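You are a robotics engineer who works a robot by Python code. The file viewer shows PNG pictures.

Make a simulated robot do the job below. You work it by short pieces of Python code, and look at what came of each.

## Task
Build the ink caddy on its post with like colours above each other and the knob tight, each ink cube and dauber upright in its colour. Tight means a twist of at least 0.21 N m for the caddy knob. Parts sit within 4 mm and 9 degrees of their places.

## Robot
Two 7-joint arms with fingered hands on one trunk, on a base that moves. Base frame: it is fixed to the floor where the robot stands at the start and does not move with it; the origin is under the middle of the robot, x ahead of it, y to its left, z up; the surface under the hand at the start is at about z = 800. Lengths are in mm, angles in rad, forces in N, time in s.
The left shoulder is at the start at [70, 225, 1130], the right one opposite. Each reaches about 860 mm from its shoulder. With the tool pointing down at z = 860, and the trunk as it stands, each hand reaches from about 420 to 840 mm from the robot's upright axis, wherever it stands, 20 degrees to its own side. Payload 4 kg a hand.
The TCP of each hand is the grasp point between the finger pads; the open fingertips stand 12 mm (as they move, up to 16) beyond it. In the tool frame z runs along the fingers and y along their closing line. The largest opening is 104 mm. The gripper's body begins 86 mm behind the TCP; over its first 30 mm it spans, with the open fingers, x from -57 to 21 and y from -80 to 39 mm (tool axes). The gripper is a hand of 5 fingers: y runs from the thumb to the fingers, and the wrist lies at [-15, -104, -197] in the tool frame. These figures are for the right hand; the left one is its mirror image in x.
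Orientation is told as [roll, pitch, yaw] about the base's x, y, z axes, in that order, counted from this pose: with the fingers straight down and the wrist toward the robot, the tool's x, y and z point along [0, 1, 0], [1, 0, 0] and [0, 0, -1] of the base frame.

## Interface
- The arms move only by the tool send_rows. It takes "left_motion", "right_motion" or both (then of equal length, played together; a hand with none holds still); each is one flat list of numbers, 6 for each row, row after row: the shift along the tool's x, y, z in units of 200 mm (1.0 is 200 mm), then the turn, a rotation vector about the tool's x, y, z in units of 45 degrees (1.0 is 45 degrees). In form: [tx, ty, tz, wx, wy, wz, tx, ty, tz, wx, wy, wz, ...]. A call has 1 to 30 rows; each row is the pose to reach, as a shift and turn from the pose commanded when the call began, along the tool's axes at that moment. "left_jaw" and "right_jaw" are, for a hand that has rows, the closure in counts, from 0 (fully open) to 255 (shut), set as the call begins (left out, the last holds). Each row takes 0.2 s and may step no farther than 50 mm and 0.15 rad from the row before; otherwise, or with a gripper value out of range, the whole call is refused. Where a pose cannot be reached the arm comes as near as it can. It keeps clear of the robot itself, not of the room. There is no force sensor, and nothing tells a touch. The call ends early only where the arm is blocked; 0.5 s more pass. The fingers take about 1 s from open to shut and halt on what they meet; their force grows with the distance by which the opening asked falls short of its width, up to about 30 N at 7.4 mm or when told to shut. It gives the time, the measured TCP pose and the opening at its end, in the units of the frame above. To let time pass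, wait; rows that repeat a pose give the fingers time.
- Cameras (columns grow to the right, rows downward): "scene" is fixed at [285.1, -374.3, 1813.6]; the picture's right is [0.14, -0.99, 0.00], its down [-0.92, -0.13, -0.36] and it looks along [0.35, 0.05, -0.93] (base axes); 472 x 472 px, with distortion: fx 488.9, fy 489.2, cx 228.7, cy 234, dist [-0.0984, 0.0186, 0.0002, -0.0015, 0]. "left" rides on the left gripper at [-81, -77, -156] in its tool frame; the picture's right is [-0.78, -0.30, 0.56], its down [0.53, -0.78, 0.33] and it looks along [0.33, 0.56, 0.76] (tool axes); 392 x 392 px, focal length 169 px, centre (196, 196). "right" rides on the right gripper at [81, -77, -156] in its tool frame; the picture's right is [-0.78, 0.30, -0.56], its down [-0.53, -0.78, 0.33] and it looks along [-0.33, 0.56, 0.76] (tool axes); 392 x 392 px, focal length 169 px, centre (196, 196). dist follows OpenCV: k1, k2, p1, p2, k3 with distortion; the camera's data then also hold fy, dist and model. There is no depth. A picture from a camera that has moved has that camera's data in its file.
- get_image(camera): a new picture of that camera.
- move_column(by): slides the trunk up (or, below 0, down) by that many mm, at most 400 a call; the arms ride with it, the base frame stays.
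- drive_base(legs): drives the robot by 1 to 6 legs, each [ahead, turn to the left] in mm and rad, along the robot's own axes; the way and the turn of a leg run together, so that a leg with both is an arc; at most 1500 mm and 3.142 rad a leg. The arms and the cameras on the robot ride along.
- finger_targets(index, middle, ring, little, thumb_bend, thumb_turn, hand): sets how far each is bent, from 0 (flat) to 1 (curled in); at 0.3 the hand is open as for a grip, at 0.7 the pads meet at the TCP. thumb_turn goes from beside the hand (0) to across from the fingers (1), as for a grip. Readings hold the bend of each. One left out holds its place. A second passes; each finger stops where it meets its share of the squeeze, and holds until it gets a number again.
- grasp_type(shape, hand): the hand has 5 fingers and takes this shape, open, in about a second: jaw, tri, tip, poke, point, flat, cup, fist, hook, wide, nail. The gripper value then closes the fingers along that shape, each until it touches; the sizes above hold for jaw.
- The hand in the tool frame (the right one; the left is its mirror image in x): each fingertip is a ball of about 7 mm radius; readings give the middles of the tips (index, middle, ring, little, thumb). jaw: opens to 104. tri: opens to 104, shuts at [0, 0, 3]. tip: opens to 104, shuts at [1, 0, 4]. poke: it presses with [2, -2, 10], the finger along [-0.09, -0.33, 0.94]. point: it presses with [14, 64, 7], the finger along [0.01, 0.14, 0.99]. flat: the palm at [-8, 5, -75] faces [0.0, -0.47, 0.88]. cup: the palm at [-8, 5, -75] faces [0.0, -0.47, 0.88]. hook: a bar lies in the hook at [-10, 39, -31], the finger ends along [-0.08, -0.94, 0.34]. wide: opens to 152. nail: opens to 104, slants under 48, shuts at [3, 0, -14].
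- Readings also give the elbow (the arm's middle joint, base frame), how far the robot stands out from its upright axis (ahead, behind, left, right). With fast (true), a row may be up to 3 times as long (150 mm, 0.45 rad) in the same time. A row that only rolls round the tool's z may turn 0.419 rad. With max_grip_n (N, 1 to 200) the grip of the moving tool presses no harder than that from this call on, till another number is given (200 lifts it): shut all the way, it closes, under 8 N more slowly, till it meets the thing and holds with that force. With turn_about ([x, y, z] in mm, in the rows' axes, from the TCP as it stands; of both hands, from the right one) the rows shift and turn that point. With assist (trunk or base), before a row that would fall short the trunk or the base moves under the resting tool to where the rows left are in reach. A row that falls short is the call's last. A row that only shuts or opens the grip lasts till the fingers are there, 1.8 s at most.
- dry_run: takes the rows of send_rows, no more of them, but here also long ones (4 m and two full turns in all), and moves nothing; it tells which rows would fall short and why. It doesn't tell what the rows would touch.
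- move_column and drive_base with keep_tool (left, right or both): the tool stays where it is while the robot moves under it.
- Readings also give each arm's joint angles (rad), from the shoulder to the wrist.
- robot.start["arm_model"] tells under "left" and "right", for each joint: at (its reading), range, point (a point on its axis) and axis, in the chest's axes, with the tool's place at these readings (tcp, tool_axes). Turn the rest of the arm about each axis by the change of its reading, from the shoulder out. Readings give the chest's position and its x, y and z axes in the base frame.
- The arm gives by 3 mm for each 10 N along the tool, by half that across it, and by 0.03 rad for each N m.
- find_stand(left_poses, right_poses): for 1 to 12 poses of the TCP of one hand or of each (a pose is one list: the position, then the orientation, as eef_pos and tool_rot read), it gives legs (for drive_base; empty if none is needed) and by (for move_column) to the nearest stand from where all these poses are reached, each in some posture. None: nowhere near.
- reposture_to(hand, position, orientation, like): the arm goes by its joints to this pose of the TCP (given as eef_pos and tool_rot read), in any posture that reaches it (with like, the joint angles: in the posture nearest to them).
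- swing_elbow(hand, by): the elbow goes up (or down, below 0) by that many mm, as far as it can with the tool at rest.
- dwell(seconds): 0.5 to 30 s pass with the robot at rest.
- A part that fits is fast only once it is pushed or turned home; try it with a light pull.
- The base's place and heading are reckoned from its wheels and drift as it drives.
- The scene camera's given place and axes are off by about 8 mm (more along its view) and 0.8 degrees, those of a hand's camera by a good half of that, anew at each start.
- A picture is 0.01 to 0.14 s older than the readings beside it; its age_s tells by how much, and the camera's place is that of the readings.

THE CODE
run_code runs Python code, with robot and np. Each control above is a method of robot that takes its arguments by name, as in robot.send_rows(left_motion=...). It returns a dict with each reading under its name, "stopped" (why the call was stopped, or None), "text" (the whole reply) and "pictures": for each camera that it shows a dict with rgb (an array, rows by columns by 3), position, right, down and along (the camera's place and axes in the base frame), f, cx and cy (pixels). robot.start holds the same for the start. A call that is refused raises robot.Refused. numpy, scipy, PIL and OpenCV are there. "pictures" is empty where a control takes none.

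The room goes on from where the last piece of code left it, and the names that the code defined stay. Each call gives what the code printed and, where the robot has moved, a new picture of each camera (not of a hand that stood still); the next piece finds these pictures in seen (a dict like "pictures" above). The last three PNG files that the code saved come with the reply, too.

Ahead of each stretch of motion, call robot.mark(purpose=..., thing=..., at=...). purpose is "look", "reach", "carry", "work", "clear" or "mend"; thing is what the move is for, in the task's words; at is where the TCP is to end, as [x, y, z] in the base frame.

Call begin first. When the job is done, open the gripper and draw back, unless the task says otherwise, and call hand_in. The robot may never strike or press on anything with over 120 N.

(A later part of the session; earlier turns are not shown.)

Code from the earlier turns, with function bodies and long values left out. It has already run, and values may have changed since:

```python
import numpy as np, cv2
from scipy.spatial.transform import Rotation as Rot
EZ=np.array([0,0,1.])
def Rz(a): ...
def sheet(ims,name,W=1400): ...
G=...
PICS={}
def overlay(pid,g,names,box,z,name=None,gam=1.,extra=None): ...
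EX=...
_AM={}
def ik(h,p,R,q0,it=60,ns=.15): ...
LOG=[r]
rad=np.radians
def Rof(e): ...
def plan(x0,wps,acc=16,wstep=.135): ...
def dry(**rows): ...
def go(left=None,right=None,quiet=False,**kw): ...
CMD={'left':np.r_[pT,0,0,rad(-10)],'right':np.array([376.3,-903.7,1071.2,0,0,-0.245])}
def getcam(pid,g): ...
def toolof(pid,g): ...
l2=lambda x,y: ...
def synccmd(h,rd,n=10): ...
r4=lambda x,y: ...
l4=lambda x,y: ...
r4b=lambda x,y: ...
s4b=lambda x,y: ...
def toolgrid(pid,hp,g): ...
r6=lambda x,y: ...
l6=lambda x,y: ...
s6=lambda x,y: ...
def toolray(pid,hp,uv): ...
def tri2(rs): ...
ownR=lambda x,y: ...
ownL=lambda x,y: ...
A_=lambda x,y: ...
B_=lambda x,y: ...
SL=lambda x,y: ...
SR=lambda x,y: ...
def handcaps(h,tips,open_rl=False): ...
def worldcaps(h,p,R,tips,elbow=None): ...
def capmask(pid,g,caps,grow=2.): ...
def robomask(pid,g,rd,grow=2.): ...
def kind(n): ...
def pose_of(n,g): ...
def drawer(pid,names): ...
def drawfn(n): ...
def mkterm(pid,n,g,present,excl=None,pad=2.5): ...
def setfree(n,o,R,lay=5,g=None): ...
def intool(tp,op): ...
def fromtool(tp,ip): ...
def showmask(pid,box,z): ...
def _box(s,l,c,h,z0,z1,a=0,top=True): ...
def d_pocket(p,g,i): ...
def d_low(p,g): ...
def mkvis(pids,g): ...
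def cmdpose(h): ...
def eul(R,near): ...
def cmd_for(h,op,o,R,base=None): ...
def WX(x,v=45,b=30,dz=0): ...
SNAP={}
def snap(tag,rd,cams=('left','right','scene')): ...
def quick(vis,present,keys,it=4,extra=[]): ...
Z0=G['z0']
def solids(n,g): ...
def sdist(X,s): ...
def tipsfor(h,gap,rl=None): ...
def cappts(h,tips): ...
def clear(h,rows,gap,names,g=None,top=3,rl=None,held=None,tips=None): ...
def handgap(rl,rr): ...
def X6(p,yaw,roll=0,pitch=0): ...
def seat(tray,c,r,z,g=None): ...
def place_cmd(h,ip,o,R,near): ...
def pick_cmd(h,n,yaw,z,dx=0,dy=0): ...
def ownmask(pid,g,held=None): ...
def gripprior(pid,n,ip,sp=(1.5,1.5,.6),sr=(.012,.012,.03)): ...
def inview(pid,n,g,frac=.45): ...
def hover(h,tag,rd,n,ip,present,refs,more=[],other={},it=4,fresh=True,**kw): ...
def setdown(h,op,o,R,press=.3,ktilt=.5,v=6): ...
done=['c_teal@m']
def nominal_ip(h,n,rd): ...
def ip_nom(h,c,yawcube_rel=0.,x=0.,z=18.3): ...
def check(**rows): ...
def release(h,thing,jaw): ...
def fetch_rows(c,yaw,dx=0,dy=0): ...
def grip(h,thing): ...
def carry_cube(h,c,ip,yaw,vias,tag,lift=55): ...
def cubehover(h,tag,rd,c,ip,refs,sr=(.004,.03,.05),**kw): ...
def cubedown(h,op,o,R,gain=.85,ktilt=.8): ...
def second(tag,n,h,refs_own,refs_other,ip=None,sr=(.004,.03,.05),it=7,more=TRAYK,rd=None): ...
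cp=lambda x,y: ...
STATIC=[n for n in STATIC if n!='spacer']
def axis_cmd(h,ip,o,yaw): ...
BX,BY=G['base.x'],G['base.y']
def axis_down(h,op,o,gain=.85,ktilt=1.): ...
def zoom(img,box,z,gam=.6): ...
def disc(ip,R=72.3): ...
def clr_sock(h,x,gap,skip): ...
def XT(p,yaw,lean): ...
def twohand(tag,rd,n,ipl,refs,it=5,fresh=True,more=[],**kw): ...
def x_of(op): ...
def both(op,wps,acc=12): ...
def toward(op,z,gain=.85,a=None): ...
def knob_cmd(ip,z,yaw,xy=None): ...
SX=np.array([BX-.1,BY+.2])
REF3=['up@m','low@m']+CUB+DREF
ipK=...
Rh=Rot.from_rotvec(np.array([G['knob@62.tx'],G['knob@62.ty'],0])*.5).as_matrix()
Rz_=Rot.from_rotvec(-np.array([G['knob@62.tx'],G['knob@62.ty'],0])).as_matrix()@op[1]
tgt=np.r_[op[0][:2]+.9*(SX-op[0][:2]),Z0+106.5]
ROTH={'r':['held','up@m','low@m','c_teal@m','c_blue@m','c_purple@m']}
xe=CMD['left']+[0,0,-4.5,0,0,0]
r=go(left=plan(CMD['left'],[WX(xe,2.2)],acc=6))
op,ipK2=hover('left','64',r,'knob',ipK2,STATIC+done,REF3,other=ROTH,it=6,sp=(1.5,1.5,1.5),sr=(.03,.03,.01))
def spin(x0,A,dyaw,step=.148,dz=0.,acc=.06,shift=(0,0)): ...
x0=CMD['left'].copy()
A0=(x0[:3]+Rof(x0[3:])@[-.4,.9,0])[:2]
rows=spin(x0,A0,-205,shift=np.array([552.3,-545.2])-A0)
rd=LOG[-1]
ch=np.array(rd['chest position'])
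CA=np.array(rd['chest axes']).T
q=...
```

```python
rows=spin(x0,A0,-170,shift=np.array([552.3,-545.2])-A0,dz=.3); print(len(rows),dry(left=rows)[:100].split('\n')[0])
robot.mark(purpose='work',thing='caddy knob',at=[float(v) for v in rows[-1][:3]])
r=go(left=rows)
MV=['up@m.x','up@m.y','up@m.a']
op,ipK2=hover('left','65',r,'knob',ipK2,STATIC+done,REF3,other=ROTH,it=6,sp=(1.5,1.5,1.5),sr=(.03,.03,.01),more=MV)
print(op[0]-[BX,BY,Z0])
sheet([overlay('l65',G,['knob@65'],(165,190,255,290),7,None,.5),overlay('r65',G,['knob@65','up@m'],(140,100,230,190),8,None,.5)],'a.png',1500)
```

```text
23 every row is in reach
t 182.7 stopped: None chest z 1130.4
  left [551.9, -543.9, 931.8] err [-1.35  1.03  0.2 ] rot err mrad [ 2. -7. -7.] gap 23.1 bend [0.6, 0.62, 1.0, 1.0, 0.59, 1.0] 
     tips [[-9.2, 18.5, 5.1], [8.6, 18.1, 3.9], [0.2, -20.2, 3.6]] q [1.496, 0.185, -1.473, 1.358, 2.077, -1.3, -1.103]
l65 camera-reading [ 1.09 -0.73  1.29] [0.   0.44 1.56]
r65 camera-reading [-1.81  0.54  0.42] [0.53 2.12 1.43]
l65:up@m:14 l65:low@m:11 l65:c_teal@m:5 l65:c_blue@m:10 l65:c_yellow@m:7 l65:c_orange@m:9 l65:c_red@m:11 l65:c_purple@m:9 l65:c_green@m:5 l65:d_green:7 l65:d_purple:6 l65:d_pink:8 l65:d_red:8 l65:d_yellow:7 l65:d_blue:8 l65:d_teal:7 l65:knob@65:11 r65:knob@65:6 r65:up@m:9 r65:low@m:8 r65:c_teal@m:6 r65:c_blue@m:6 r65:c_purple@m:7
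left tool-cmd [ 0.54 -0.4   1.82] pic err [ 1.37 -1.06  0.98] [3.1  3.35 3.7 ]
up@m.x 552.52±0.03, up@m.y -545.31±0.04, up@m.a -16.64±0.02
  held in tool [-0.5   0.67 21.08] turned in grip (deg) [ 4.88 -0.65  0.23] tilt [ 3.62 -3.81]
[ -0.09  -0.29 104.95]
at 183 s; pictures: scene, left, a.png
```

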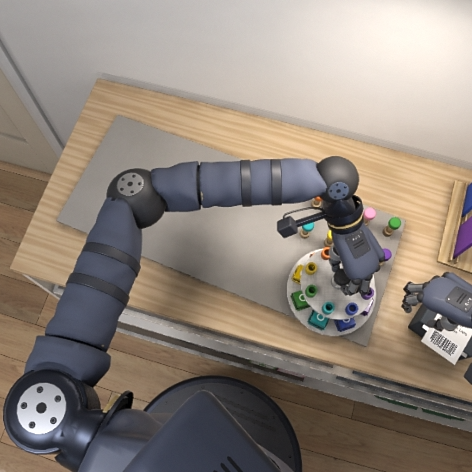

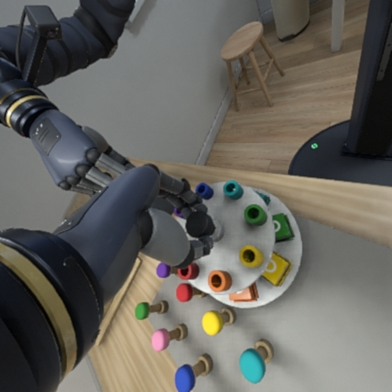

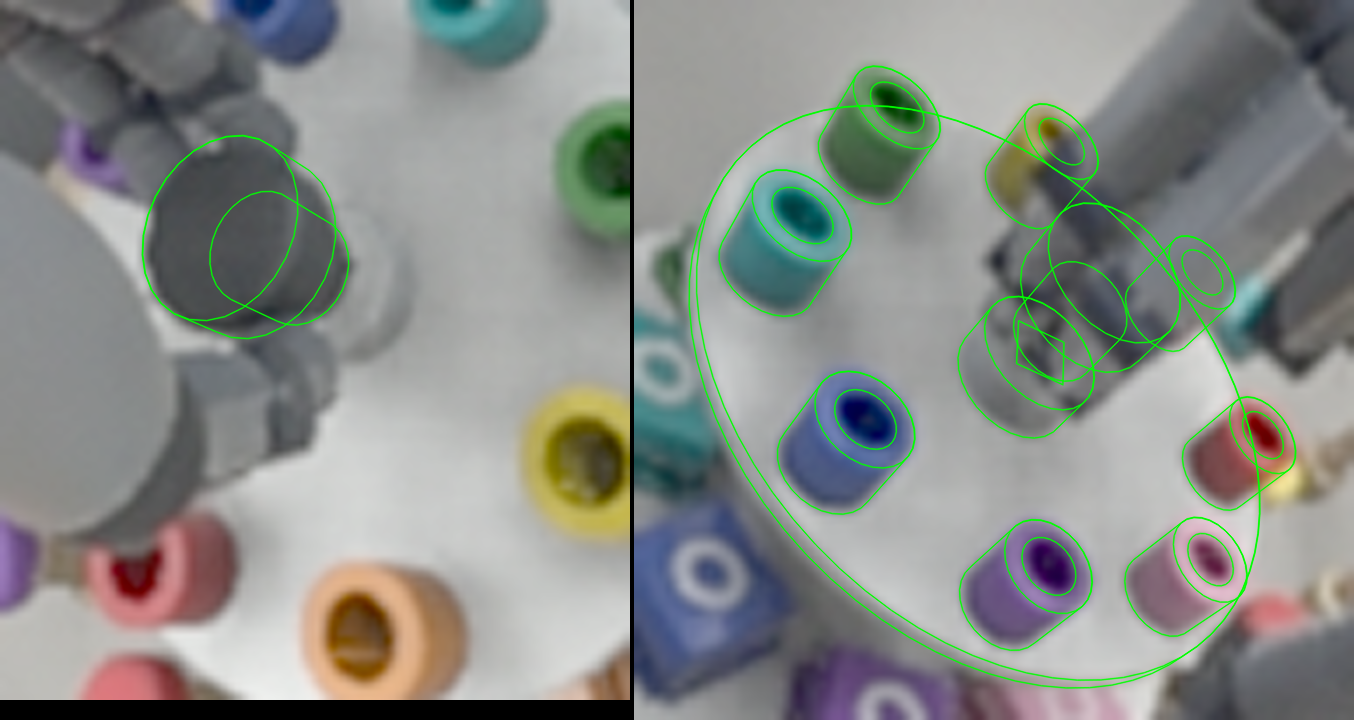

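```python
def knobz(tag,z=104,cams='l'):
    n='knob@'+tag; o=pose_of('up@m',G)[0]; setfree(n,np.array([o[0],o[1],Z0+z]),np.eye(3),lay=6)
    vis={}
    for c in cams:
        EX[c+tag]=ownmask(c+tag,G,n) if c=='l' else ownmask(c+tag,G); vis[c+tag]=[n,'up@m']
    sd=quick(vis,STATIC+done+[n],[n+'.z']+[k for k in SNAP[tag]['ks'] if k[1] in cams and k[-2]=='.'],it=6); print(tag,'knob bottom over hub top',round(G[n+'.z']-G['up@m.z']-G['up_hz'],2),'+-',round(sd[n+'.z'],2),'in tool',intool(toolof('l'+tag,G),pose_of(n,G))[0]); return G[n+'.z']-Z0
for t in ('63','64','65'): knobz(t)
def back(z,yaw0=30,xy=(552.0,-544.9)):
    x0=CMD['left']; a=np.r_[xy,z,0,0,x0[5]]; b=a.copy(); b[5]=rad(yaw0)
    return np.r_[[x0,a],spin(a,a[:2],yaw0-np.degrees(x0[5]),step=.34,acc=.12)]
rows=back(934.2); print(len(rows),np.degrees(np.diff(rows[:,5])).round(),dry(left=rows)[:100].split('\n')[0])
robot.mark(purpose='work',thing='caddy knob',at=[float(v) for v in rows[-1][:3]])
r=go(left=rows,left_jaw=150)
hover('left','66',r,None,None,STATIC+done,REF3,other={'r':['up@m','low@m','c_teal@m','c_blue@m','c_purple@m']}); knobz('66')
sheet([overlay('l66',G,['knob@66'],(165,190,255,290),7,None,.5),overlay('r66',G,['knob@66','up@m'],(140,100,230,190),8,None,.5)],'a.png',1500)
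```

```text
l63:knob@63:15 l63:up@m:13
63 knob bottom over hub top 6.42 +- 0.13 in tool [-0.34  1.34 21.35]
l64:knob@64:15 l64:up@m:14
64 knob bottom over hub top 6.79 +- 0.1 in tool [-0.39  1.41 20.34]
l65:knob@65:9 l65:up@m:13
65 knob bottom over hub top 6.54 +- 0.11 in tool [-0.64  0.34 20.31]
14 [ 0.  3. 10. 16. 19. 19. 19. 19. 19. 19. 16. 10.  3.] every row is in reach
t 186.7 stopped: None chest z 1129.9
  left [551.7, -544.9, 934.4] err [-0.3  0.   0.2] rot err mrad [-3. -2.  2.] gap 43.4 bend [0.54, 0.53, 0.95, 0.97, 0.52, 1.0] 
     tips [[-9.5, 27.9, 3.6], [9.3, 28.8, 3.8], [0.1, -29.9, 2.8]] q [1.709, -0.157, -1.691, 1.553, 1.29, -1.932, 2.414]
l66 camera-reading [ 1.33 -0.08  0.73] [-0.44 -2.29  0.33]
r66 camera-reading [-1.75  0.55  0.39] [ 1.88  1.13 -0.14]
l66:up@m:22 l66:low@m:18 l66:c_teal@m:15 l66:c_blue@m:10 l66:c_yellow@m:24 l66:c_orange@m:10 l66:c_red@m:14 l66:c_purple@m:9 l66:c_pink@m:14 l66:d_green:8 l66:d_purple:8 l66:d_pink:9 l66:d_red:13 l66:d_yellow:12 l66:d_blue:11 l66:d_teal:9 l66:d_orange:9 r66:up@m:20 r66:low@m:11 r66:c_teal@m:7 r66:c_blue@m:5 r66:c_purple@m:8
left tool-cmd [-0.1  -2.1   1.36] pic err [-0.38 -2.07  0.8 ] [ 2.24  1.2  -0.59]
l66:knob@66:11 l66:up@m:15
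66 knob bottom over hub top 5.62 +- 0.09 in tool [ 1.41  1.63 23.35]
at 187 s; pictures: scene, left, a.png
```

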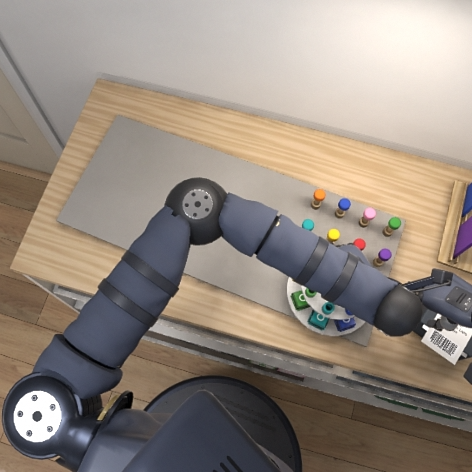

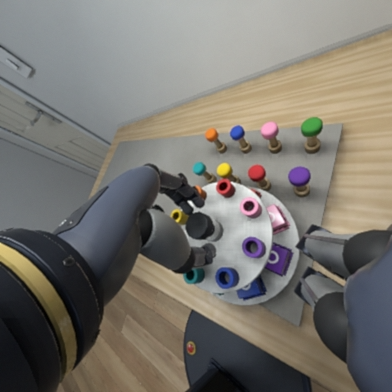

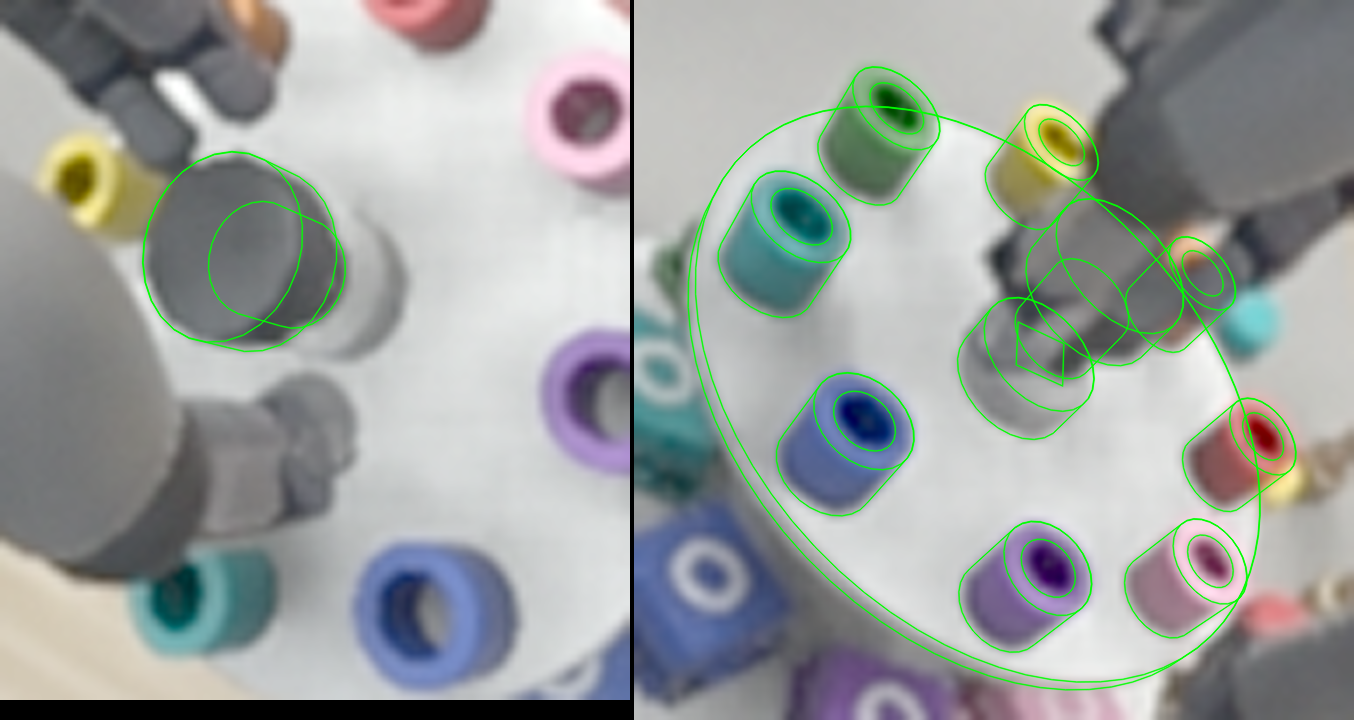

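```python
if '_pose_of0' not in globals(): _pose_of0=pose_of
G.update({'cad.x':0.,'cad.y':0.,'cad.a':0.}); B0=np.array([BX,BY,0])
def pose_of(n,g):
    o,R=_pose_of0(n,g)
    if n.endswith('@m') or n in('base','post'):
        Q=Rz(g['cad.a']); return B0+Q@(o-B0)+[g['cad.x'],g['cad.y'],0],Q@R
    return o,R
CAD=['cad.x','cad.y','cad.a']
ROTH2={'r':['up@m','low@m','c_teal@m','c_blue@m','c_purple@m']}
snapS=lambda tag,rd: snap(tag+'s',rd,('scene',))
hover('left','66',r,None,None,STATIC+done,REF3,more=CAD+['up@m.a'],fresh=False,it=6); knobz('66')
```

```text
l66:up@m:22 l66:low@m:16 l66:c_teal@m:12 l66:c_blue@m:5 l66:c_yellow@m:24 l66:c_orange@m:10 l66:c_red@m:10 l66:c_purple@m:7 l66:c_pink@m:11 l66:d_green:9 l66:d_purple:8 l66:d_pink:9 l66:d_red:13 l66:d_yellow:10 l66:d_blue:11 l66:d_teal:9 l66:d_orange:9
left tool-cmd [-0.26 -2.17  1.39] pic err [-0.55 -2.14  0.83] [ 1.49  0.47 -0.54]
cad.x 0.03±0.07, cad.y 0.15±0.09, cad.a 0.08±0.04, up@m.a -16.80±0.03
l66:knob@66:11 l66:up@m:15
66 knob bottom over hub top 5.62 +- 0.09 in tool [ 1.36  1.61 23.21]
at 187 s; pictures: none, as the robot has not moved
```

```python
AX=(552.4,-544.3)
def stroke(z,dy=-170,step=.22,acc=.08,wait=4,**kw):
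    x0=CMD['left']; a=np.r_[AX,z,0,0,x0[5]]
    rows=np.r_[np.repeat(a[None],wait,0),spin(a,a[:2],dy,step=step,acc=acc)]
    robot.mark(purpose='work',thing='caddy knob',at=[float(v) for v in a[:3]])
    return go(left=rows,left_jaw=255,**kw)
def look(tag,r,more=CAD+['up@m.a'],z=104):
    hover('left',tag,r,None,None,STATIC+done,REF3,more=more,it=5); return knobz(tag,z)
def back(z,yaw0=30):
    x0=CMD['left']; a=np.r_[AX,z,0,0,x0[5]]
    return np.r_[[x0,a],spin(a,a[:2],yaw0-np.degrees(x0[5]),step=.36,acc=.13)]
r=stroke(932.4); look('67',r)
r=go(left=back(931.8),left_jaw=154); zk=look('68',r)
sheet([overlay('l67',G,['knob@67'],(165,190,255,290),7,None,.5),overlay('l68',G,['knob@68'],(165,190,255,290),7,None,.5)],'a.png',1500)
```

```text
t 191.2 stopped: None chest z 1129.5
  left [551.2, -543.9, 933.2] err [-1.2  0.4  0.8] rot err mrad [ 2. -4.  3.] gap 24.6 bend [0.61, 0.61, 1.0, 1.0, 0.59, 1.0] 
     tips [[-9.1, 18.5, 3.3], [9.0, 17.9, 4.0], [0.3, -20.7, 1.9]] q [1.506, 0.182, -1.477, 1.375, 2.051, -1.299, -1.068]
l67 camera-reading [ 0.24  0.19 -0.85] [0.27 0.82 0.72]
l67:up@m:18 l67:low@m:15 l67:c_teal@m:5 l67:c_blue@m:11 l67:c_yellow@m:8 l67:c_orange@m:9 l67:c_red@m:9 l67:c_green@m:6 l67:d_green:8 l67:d_pink:8 l67:d_red:11 l67:d_yellow:7 l67:d_blue:9 l67:d_teal:7
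left tool-cmd [-0.05  0.18  0.98] pic err [ 1.02 -0.31  0.6 ] [1.26 2.02 0.96]
cad.x -0.21±0.05, cad.y 0.54±0.07, cad.a -0.25±0.04, up@m.a -16.51±0.03
l67:knob@67:10 l67:up@m:14
67 knob bottom over hub top 5.78 +- 0.11 in tool [ 0.54  0.42 20.86]
t 195.2 stopped: None chest z 1127.2
  left [551.5, -544.8, 931.2] err [-0.9 -0.5 -0.6] rot err mrad [-1.  0.  3.] gap 41.2 bend [0.54, 0.54, 0.95, 0.96, 0.53, 1.0] 
     tips [[-8.5, 27.7, 4.4], [8.5, 27.9, 4.2], [-0.2, -28.9, 3.6]] q [1.669, -0.152, -1.656, 1.553, 1.246, -1.97, 2.4]
l68 camera-reading [2.06 0.72 1.35] [ 2.46 -2.22 -3.1 ]
l68:up@m:18 l68:low@m:14 l68:c_teal@m:13 l68:c_blue@m:5 l68:c_yellow@m:22 l68:c_orange@m:8 l68:c_red@m:9 l68:c_purple@m:6 l68:c_pink@m:10 l68:d_green:8 l68:d_purple:7 l68:d_pink:8 l68:d_red:11 l68:d_yellow:10 l68:d_blue:10 l68:d_teal:9 l68:d_orange:9
left tool-cmd [-0.53 -2.16  0.69] pic err [-0.49 -1.95  0.7 ] [ 3.05 -0.27  0.5 ]
cad.x 0.06±0.07, cad.y 0.18±0.08, cad.a 0.05±0.04, up@m.a -16.81±0.03
l68:knob@68:10 l68:up@m:14
68 knob bottom over hub top 4.94 +- 0.1 in tool [ 0.79  1.25 20.74]
at 195 s; pictures: scene, left, a.png
```

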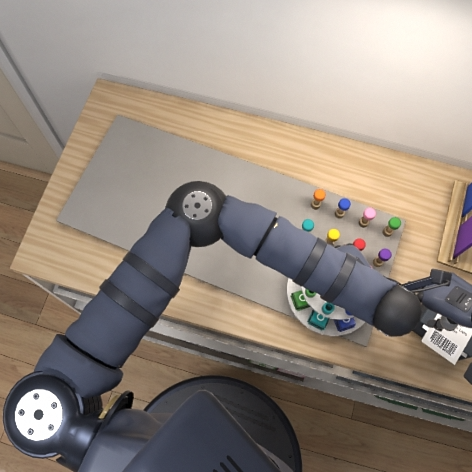

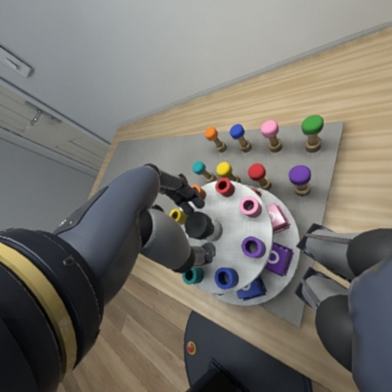

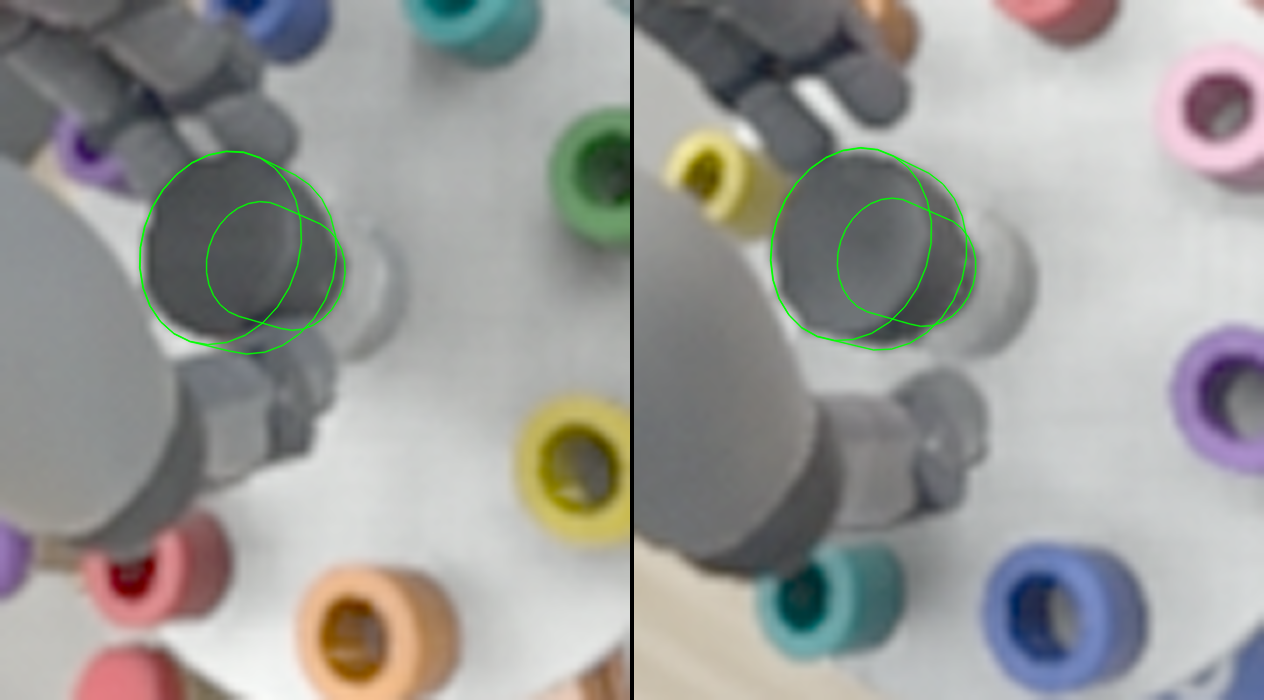

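```python
import io,contextlib
def qlook(tag,r,z):
    with contextlib.redirect_stdout(io.StringIO()): zz=look(tag,r,z=z)
    gap=Z0+zz-G['up@m.z']-G['up_hz']; e=(np.array(r['left_tool_rot'])-CMD['left'][3:]+np.pi)%(2*np.pi)-np.pi
    print(tag,'t',r['time_s'],'gap %.2f'%gap,'cad',np.round([G['cad.x'],G['cad.y'],np.degrees(G['cad.a']),np.degrees(G['up@m.a'])],2),'err',np.round(np.array(r['left_eef_pos'])-CMD['left'][:3],1),(e*1000).round(),'chest',r['chest position'][2],'q6',r['left_joint angles'][5],'knob in tool',intool(toolof('l'+tag,G),pose_of('knob@'+tag,G))[0].round(1)); return zz,gap
n=69; gap=4.94
for k in range(3):
    zc=Z0+zk+20.4
    r=stroke(zc-.3,dy=-174,quiet=True); qlook(str(n),r,zk); n+=1
    if abs(np.degrees(G['cad.a']))>1.5: print('caddy turned'); break
    r=go(left=back(zc-.7),left_jaw=156,quiet=True); zk,g2=qlook(str(n),r,zk-.7); n+=1
    if gap-g2<.3 or g2<2: break
    gap=g2
t=str(n-1); sheet([overlay('l'+t,G,['knob@'+t],(165,190,255,290),7,None,.5)],'a.png',1500)
```

```text
69 t 200.3 gap 5.40 cad [ -0.15   0.34  -0.21 -16.54] err [-0.8 -0.9 -0.9] [-3. -5.  0.] chest 1131.3 q6 -1.358 knob in tool [-0.6  0.5 20.4]
70 t 204.3 gap 4.73 cad [  0.03   0.05   0.07 -16.84] err [-1.5  1.2  0.7] [-2. -1. -1.] chest 1129.5 q6 -1.958 knob in tool [-0.5  1.4 22. ]
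at 204 s; pictures: scene, a.png
```

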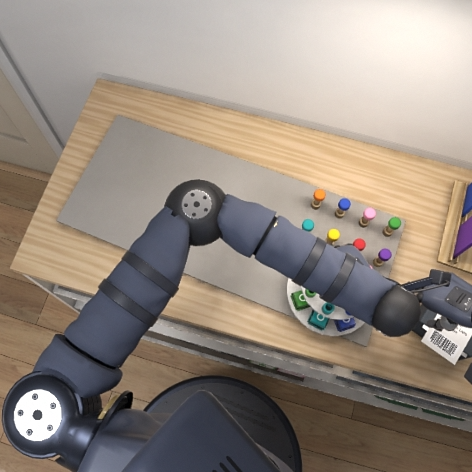

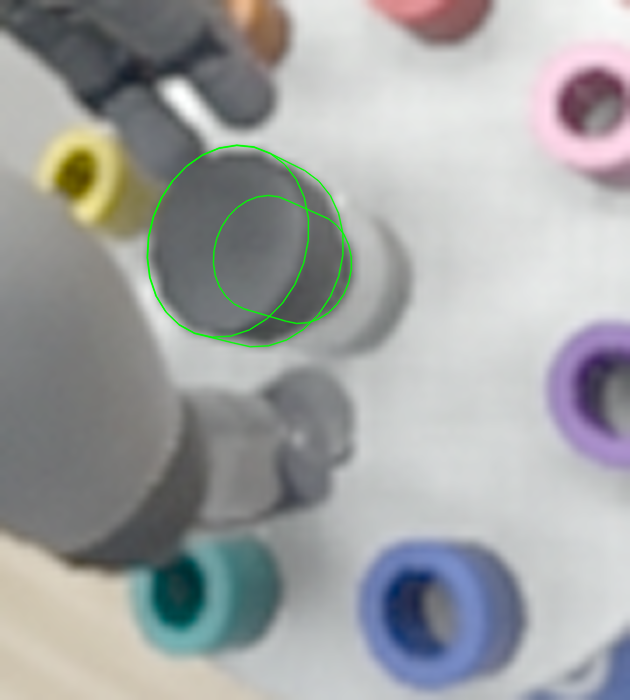

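```python
snap('70',r,('right',)) if False else None
pic=robot.get_image(camera='right')['pictures']['right']
def canon(pid,plane_n,c,half=32,s=9):
    "the picture laid on the upright plane through the post that faces the camera"
    cam=getcam(pid,G); d=c-cam.p; d[2]=0; d/=np.linalg.norm(d); u=np.cross(d,EZ)
    a=np.arange(-half,half,1/s); U,V=np.meshgrid(a,-a); X=c+U[...,None]*u+V[...,None]*EZ
    uv=cam(X.reshape(-1,3)).reshape(*U.shape,2).astype(np.float32)-.5
    im=cv2.remap(((PICS[pid]['img']/255.)**.55*255).astype(np.uint8),uv[...,0],uv[...,1],cv2.INTER_CUBIC)
    for z in range(-30,31,10): cv2.line(im,(0,(half-z)*s),(14,(half-z)*s),(255,0,0),1)
    return im
o=pose_of('up@m',G)[0]; c=o+EZ*(16+14)
ims=[canon('l'+t,None,c,32,7) for t in ('63','66','68','70')]+[canon('r66',None,c,32,7),zoom(pic['rgb'],(165,110,221,166),8,.55)]
sheet(ims,'a.png',1400)
for t in ('66','68','70'):
    nn='knob@'+t; EX['l'+t]=ownmask('l'+t,G,nn)
    sd=quick({'l'+t:[nn]},STATIC+done+[nn],[nn+'.x',nn+'.y',nn+'.z'],it=6); print(t,pose_of(nn,G)[0]-o-[0,0,16],[round(sd[nn+'.'+k],2) for k in 'xyz'])
```

```text
l66:knob@66:11
66 [0.2  1.05 4.25] [np.float64(0.09), np.float64(0.3), np.float64(0.45)]
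l68:knob@68:10
68 [0.36 1.1  3.63] [np.float64(0.09), np.float64(0.29), np.float64(0.45)]
l70:knob@70:13
70 [0.21 0.95 3.36] [np.float64(0.1), np.float64(0.32), np.float64(0.48)]
at 204 s; pictures: a.png
```

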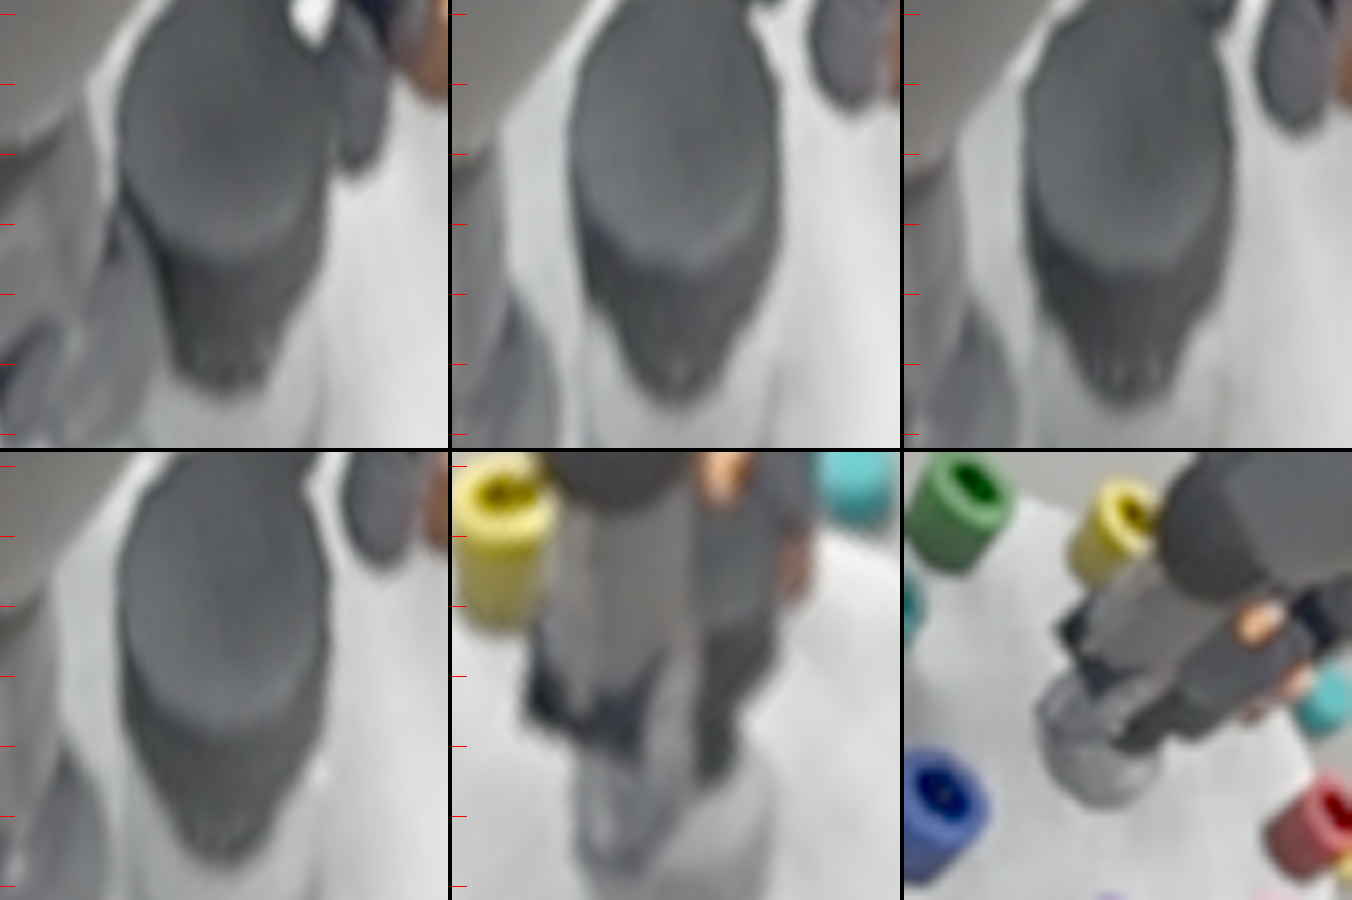

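```python
gap=4.73
for k in range(3):
    zc=Z0+zk+20.2
    r=stroke(zc-.3,dy=-174,quiet=True); qlook(str(n),r,zk); n+=1
    e=(r['left_tool_rot'][2]-CMD['left'][5]+np.pi)%(2*np.pi)-np.pi
    print('   tips',[r['left_fingertips'][i] for i in (0,1,4)])
    if abs(np.degrees(G['cad.a']))>1.5 or e>.008 or np.degrees(G['up@m.a'])<-17.6: print('resistance'); break
    r=go(left=back(zc-.7),left_jaw=156,quiet=True); zk,g2=qlook(str(n),r,zk-.7); n+=1
    if g2<2.4: break
    gap=g2
t=str(n-1); sheet([overlay('l'+t,G,['knob@'+t],(165,190,255,290),7,None,.5)],'a.png',1500)
```

```text
71 t 209.5 gap 4.65 cad [ -0.05   0.25  -0.12 -16.56] err [ 0.5 -1.1  0.1] [-2. -7. -1.] chest 1131.3 q6 -1.358 knob in tool [-0.5  0.7 21.7]
   tips [[-8.2, 18.5, 4.2], [8.7, 18.4, 4.0], [0.2, -20.4, 3.2]]
72 t 213.7 gap 3.77 cad [ -0.01   0.21   0.04 -16.83] err [-0.4 -0.5  1.8] [-1. -4. -2.] chest 1131.1 q6 -1.962 knob in tool [ 0.5  0.6 22.3]
73 t 219.1 gap 4.16 cad [ -0.02   0.36  -0.22 -16.54] err [-0.1 -1.2  0.5] [  1. -11.  -4.] chest 1131.1 q6 -1.353 knob in tool [ 0.2  0.2 21.2]
   tips [[-8.0, 18.0, 3.8], [8.5, 17.6, 4.2], [2.0, -21.2, 2.9]]
74 t 223.4 gap 3.18 cad [ -0.13   0.17   0.11 -16.81] err [-1.3  0.8  1.2] [-2. -3. -2.] chest 1130.8 q6 -1.946 knob in tool [-0.4  0.4 21.5]
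75 t 228.8 gap 3.39 cad [ -0.13   0.33  -0.23 -16.49] err [-0.6 -2.5  0.7] [ 5. -7. -6.] chest 1129.5 q6 -1.361 knob in tool [-1.2 -0.1 21.3]
   tips [[-8.9, 18.2, 3.9], [9.2, 15.9, 3.8], [0.5, -21.0, 2.8]]
76 t 233.1 gap 2.53 cad [  0.03   0.26   0.07 -16.83] err [ 0.1 -1.1  0.6] [-2. -1. -3.] chest 1131.6 q6 -1.997 knob in tool [ 0.8  1.  21.5]
at 233 s; pictures: scene, a.png
```

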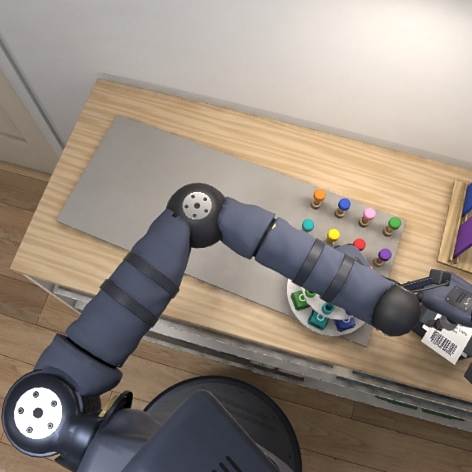

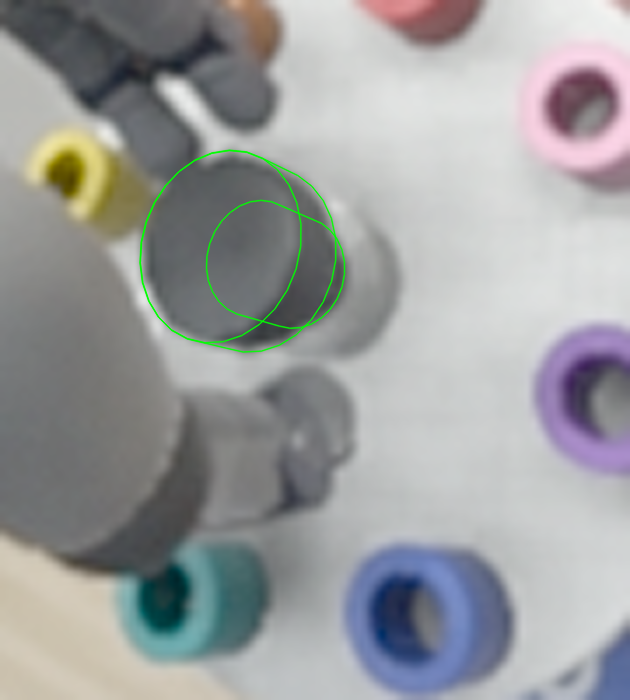

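```python
zc=Z0+zk+20.2
r=stroke(zc-.3,dy=-78,quiet=True); t=str(n); n+=1
hover('left',t,r,None,None,STATIC+done,REF3,other=ROTH2,more=CAD+['up@m.a'],it=5); knobz(t,zk); knobz(t,zk,'r'); knobz(t,zk,'lr')
nn='knob@'+t; o=pose_of('up@m',G)[0]
sd=quick({'l'+t:[nn],'r'+t:[nn]},STATIC+done+[nn],[nn+'.x',nn+'.y',nn+'.z'],it=6); print(t,pose_of(nn,G)[0]-o-[0,0,16],[round(sd[nn+'.'+k],2) for k in 'xyz'])
c=o+EZ*(16+10)
sheet([canon('r'+t,None,c,32,10),overlay('r'+t,G,[nn,'up@m'],(165,110,221,166),11,None,.55)],'a.png',1400)
```

```text
l77 camera-reading [ 0.13  0.9  -0.49] [-1.48  0.7  -0.55]
r77 camera-reading [ 0.55 -0.46 -0.71] [-2.58  0.45  0.47]
l77:up@m:21 l77:low@m:15 l77:c_teal@m:6 l77:c_blue@m:11 l77:c_yellow@m:9 l77:c_purple@m:11 l77:c_pink@m:8 l77:c_green@m:9 l77:d_green:9 l77:d_purple:12 r77:up@m:22 r77:low@m:10 r77:c_teal@m:7 r77:c_blue@m:6 r77:c_purple@m:8
left tool-cmd [-0.95  0.17  0.81] pic err [-0.74 -0.16  0.87] [ 1.28  1.7  -1.3 ]
cad.x -0.07±0.14, cad.y 0.81±0.13, cad.a 0.02±0.05, up@m.a -16.74±0.03
l77:knob@77:16 l77:up@m:16
77 knob bottom over hub top 2.36 +- 0.11 in tool [ 0.38  0.93 20.95]
r77:knob@77:11 r77:up@m:13
77 knob bottom over hub top 2.13 +- 0.09 in tool [ 0.38  0.93 21.19]
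l77:knob@77:16 l77:up@m:16 r77:knob@77:11 r77:up@m:12
77 knob bottom over hub top 2.15 +- 0.07 in tool [ 0.37  0.9  21.11]
l77:knob@77:13 r77:knob@77:10
77 [ 0.29 -0.87  2.31] [np.float64(0.16), np.float64(0.12), np.float64(0.17)]
at 237 s; pictures: scene, left, a.png
```

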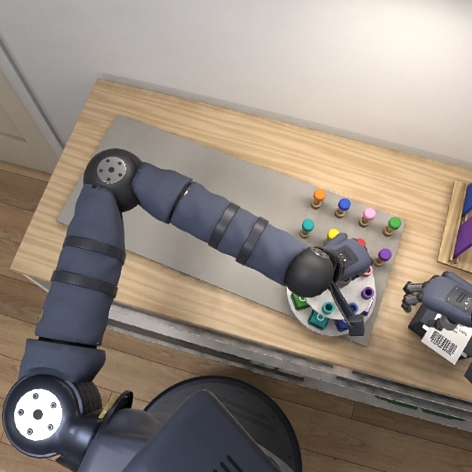

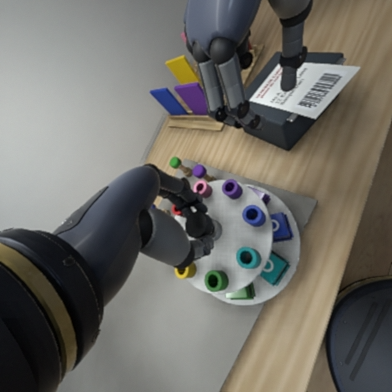

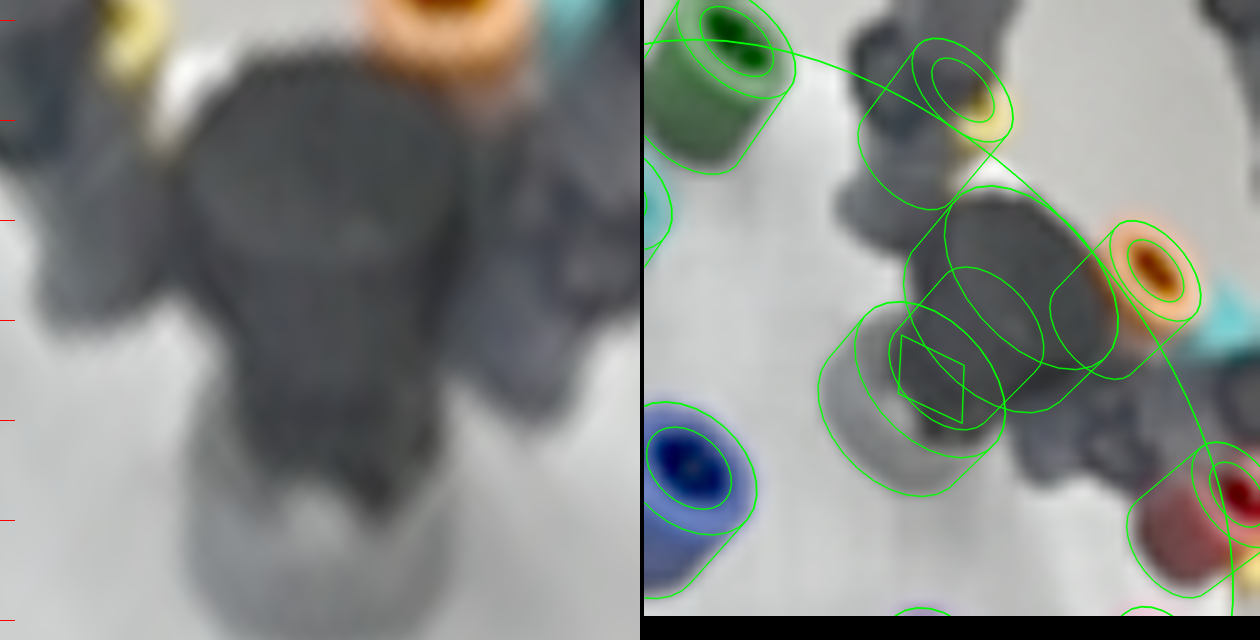

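```python
def turn(dy,step=.22,acc=.08,**kw):
    a=CMD['left'].copy(); return go(left=spin(a,a[:2],dy,step=step,acc=acc),quiet=True,**kw)
def resisted(r):
    e=(r['left_tool_rot'][2]-CMD['left'][5]+np.pi)%(2*np.pi)-np.pi
    print('   tips',[r['left_fingertips'][i] for i in (0,1,4)])
    return abs(np.degrees(G['cad.a']))>1.5 or e>.006 or np.degrees(G['up@m.a'])<-17.4
r=turn(-96); qlook(str(n),r,zk); n+=1
for k in range(2):
    if resisted(r): print('resistance'); break
    r=go(left=back(zc-.7,28),left_jaw=156,quiet=True); zk,g2=qlook(str(n),r,zk-.7); n+=1
    zc=Z0+zk+20.2
    r=stroke(zc-.3,dy=-174,quiet=True); qlook(str(n),r,zk); n+=1
print(resisted(r))
```

```text
78 t 239.6 gap 2.67 cad [ -0.15   0.43  -0.26 -16.47] err [-0.5  0.1  0.5] [ 0. -4. -1.] chest 1128.1 q6 -1.358 knob in tool [ 0.5  0.7 20.9]
   tips [[-8.9, 18.2, 4.1], [9.2, 19.3, 4.2], [-0.5, -21.3, 2.9]]
79 t 243.9 gap 2.09 cad [ -0.09   0.35   0.11 -16.84] err [ 0.5 -0.5  1.6] [-2. -3. -3.] chest 1129.8 q6 -1.96 knob in tool [ 1.  -0.2 22.2]
80 t 249.6 gap 2.23 cad [ -0.     0.42  -0.2  -16.5 ] err [-1.2 -0.8  0.7] [ 1. -4.  2.] chest 1128.3 q6 -1.368 knob in tool [ 0.5  0.  22.1]
   tips [[-9.1, 17.5, 4.5], [8.9, 18.1, 4.1], [0.4, -20.9, 2.1]]
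81 t 254.3 gap 1.58 cad [ -0.     0.28   0.04 -16.78] err [-1.6 -0.8  1.6] [-1.  1.  1.] chest 1128.0 q6 -1.953 knob in tool [ 0.7  1.3 21.7]
82 t 259.2 gap 1.85 cad [ -0.12   0.37  -0.54 -18.27] err [ 0.4 -2.9  0.4] [ 1. -8.  7.] chest 1131.6 q6 -1.363 knob in tool [-1.8 -0.1 21.1]
   tips [[-7.9, 19.2, 4.8], [9.2, 16.1, 3.6], [-3.3, -21.3, 2.9]]
True
at 259 s; pictures: scene, left
```

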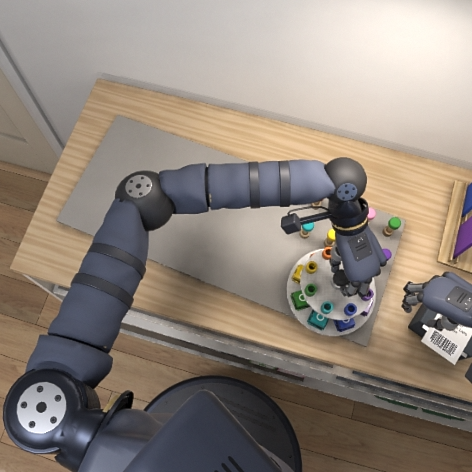

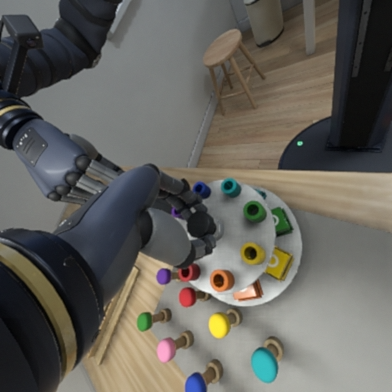

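```python
def rerr(r): return ((np.array(r['left_tool_rot'])-CMD['left'][3:]+np.pi)%(2*np.pi)-np.pi)*1000
r=go(left=back(zc-.3,-55),left_jaw=156,quiet=True); zk,g2=qlook(str(n),r,zk-.5); n+=1
a=CMD['left'].copy(); a[2]=Z0+zk+20.0
r=go(left=np.repeat(a[None],5,0),left_jaw=255,max_grip_n=24,quiet=True); print('gripped',rerr(r).round(),r['left_finger_gap'],[r['left_fingertips'][i] for i in (0,1,4)])
r=turn(-20,step=.07,acc=.05); qlook(str(n),r,zk); n+=1; print(r['left_finger_gap'],[r['left_fingertips'][i] for i in (0,1,4)])
```

```text
83 t 262.6 gap 1.32 cad [ -0.02   0.27  -0.35 -18.48] err [ 1.1  1.  -1.2] [-4. -6. -0.] chest 1132.6 q6 -1.086 knob in tool [-1.   0.8 21.2]
gripped [-4. -3. -3.] 23.7 [[-8.1, 19.4, 3.7], [8.9, 17.1, 3.4], [0.2, -21.0, 2.9]]
84 t 266.6 gap 1.85 cad [ -0.53   0.01  -0.15 -19.2 ] err [ 1.2  2.1 -1.1] [ 2.  1. 12.] chest 1132.6 q6 -0.909 knob in tool [-3.   1.5 20.4]
21.7 [[-9.1, 19.8, 3.9], [8.4, 15.7, 2.1], [-5.7, -20.4, 2.7]]
at 267 s; pictures: scene, left
```

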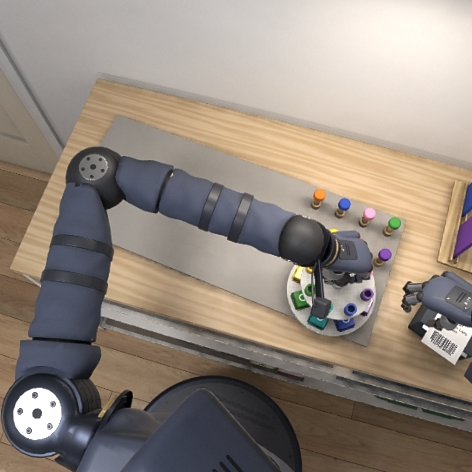

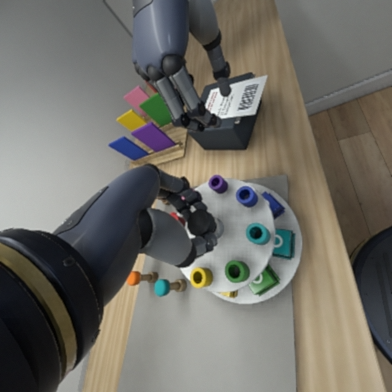

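```python
r84=r; print('loaded',rerr(r84).round(1),np.array(r84['left_eef_pos'])-CMD['left'][:3])
robot.mark(purpose='clear',thing='caddy knob',at=[float(v) for v in CMD['left'][:3]+[0,0,30]])
r=go(left=CMD['left'][None].copy(),left_jaw=156,max_grip_n=14,quiet=True)
print('free',rerr(r).round(1),np.array(r['left_eef_pos'])-CMD['left'][:3])
t=str(n); n+=1
hover('left',t,r,None,None,STATIC+done,REF3,other=ROTH2,more=CAD+['up@m.a'],it=5); knobz(t,zk,'lr')
nn='knob@'+t; o=pose_of('up@m',G)[0]
sd=quick({'l'+t:[nn],'r'+t:[nn]},STATIC+done+[nn],[nn+'.x',nn+'.y',nn+'.z'],it=6); print(t,pose_of(nn,G)[0]-o-[0,0,16],[round(sd[nn+'.'+k],2) for k in 'xyz'])
c=o+EZ*(16+10)
sheet([canon('r'+t,None,c,32,10),overlay('r'+t,G,[nn,'up@m'],(165,110,221,166),11,None,.55)],'a.png',1400)
```

```text
loaded [ 2.  1. 12.] [ 1.2   2.1  -1.13]
free [ 1.  2. -0.] [0.7  1.8  0.47]
l85 camera-reading [ 1.27  0.02 -0.45] [ 0.68  0.38 -1.02]
r85 camera-reading [-1.29 -1.61 -0.57] [-0.98  1.76  0.32]
l85:up@m:19 l85:low@m:13 l85:c_teal@m:7 l85:c_blue@m:7 l85:c_yellow@m:8 l85:c_red@m:29 l85:c_purple@m:8 l85:c_pink@m:21 l85:c_green@m:10 l85:d_red:22 l85:d_teal:10 l85:d_orange:26 r85:up@m:20 r85:low@m:9 r85:c_teal@m:6 r85:c_blue@m:6 r85:c_purple@m:7
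left tool-cmd [1.1  1.14 1.26] pic err [-0.26 -0.67  1.  ] [-0.74  3.17 -2.4 ]
cad.x -0.40±0.13, cad.y 0.55±0.13, cad.a -0.33±0.05, up@m.a -18.69±0.03
l85:knob@85:18 l85:up@m:13 r85:knob@85:7 r85:up@m:10
85 knob bottom over hub top 1.63 +- 0.07 in tool [-1.79  1.3  21.13]
l85:knob@85:16 r85:knob@85:7
85 [-0.07 -0.36  1.83] [np.float64(0.09), np.float64(0.06), np.float64(0.11)]
at 268 s; pictures: scene, left, a.png
```

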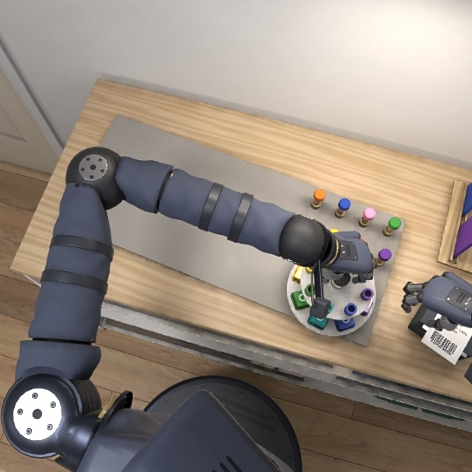

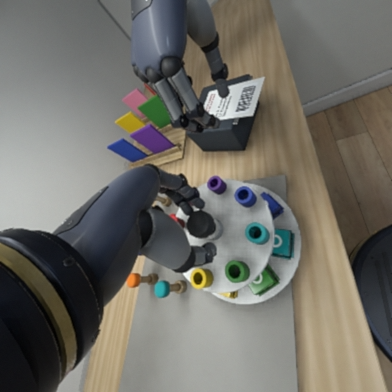

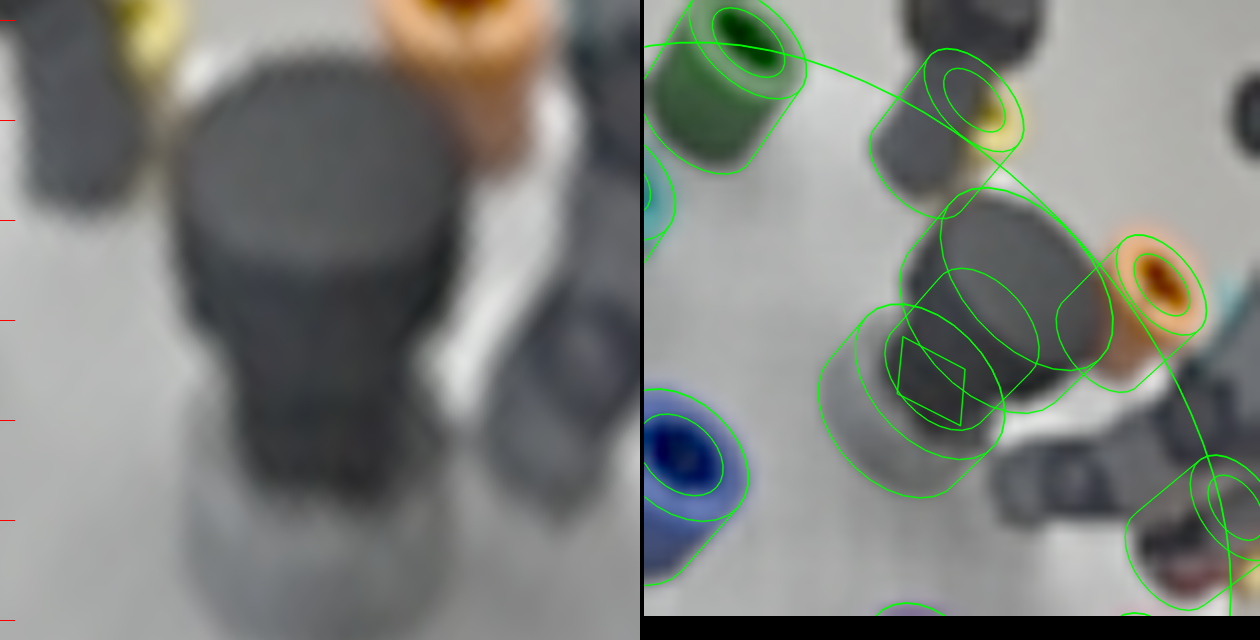

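```python
i=open('vis5.py').read().find('def drawer'); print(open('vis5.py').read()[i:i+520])
def dc(pid,n):
    im=canon(pid,None,pose_of(n,G)[0]+EZ*35,36,6); return im[:,100:332]
sheet([dc('l47','d_yellow'),dc('l47','d_teal'),dc('r52','d_yellow'),dc('r54','d_yellow'),dc('r54','d_pink'),dc('r46','d_red'),dc('l66','d_green'),dc('l65','d_teal'),dc('l50','d_yellow'),dc('l51','d_red')],'a.png',1400)
```

```text
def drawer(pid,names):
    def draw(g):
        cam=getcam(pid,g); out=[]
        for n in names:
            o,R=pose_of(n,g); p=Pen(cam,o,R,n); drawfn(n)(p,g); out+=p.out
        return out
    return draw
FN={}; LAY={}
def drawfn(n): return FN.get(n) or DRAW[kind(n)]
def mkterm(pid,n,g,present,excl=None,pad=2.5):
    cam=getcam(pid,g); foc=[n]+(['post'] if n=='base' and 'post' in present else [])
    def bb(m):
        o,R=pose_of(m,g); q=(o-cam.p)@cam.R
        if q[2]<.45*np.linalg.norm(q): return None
at 268 s; pictures: a.png
```

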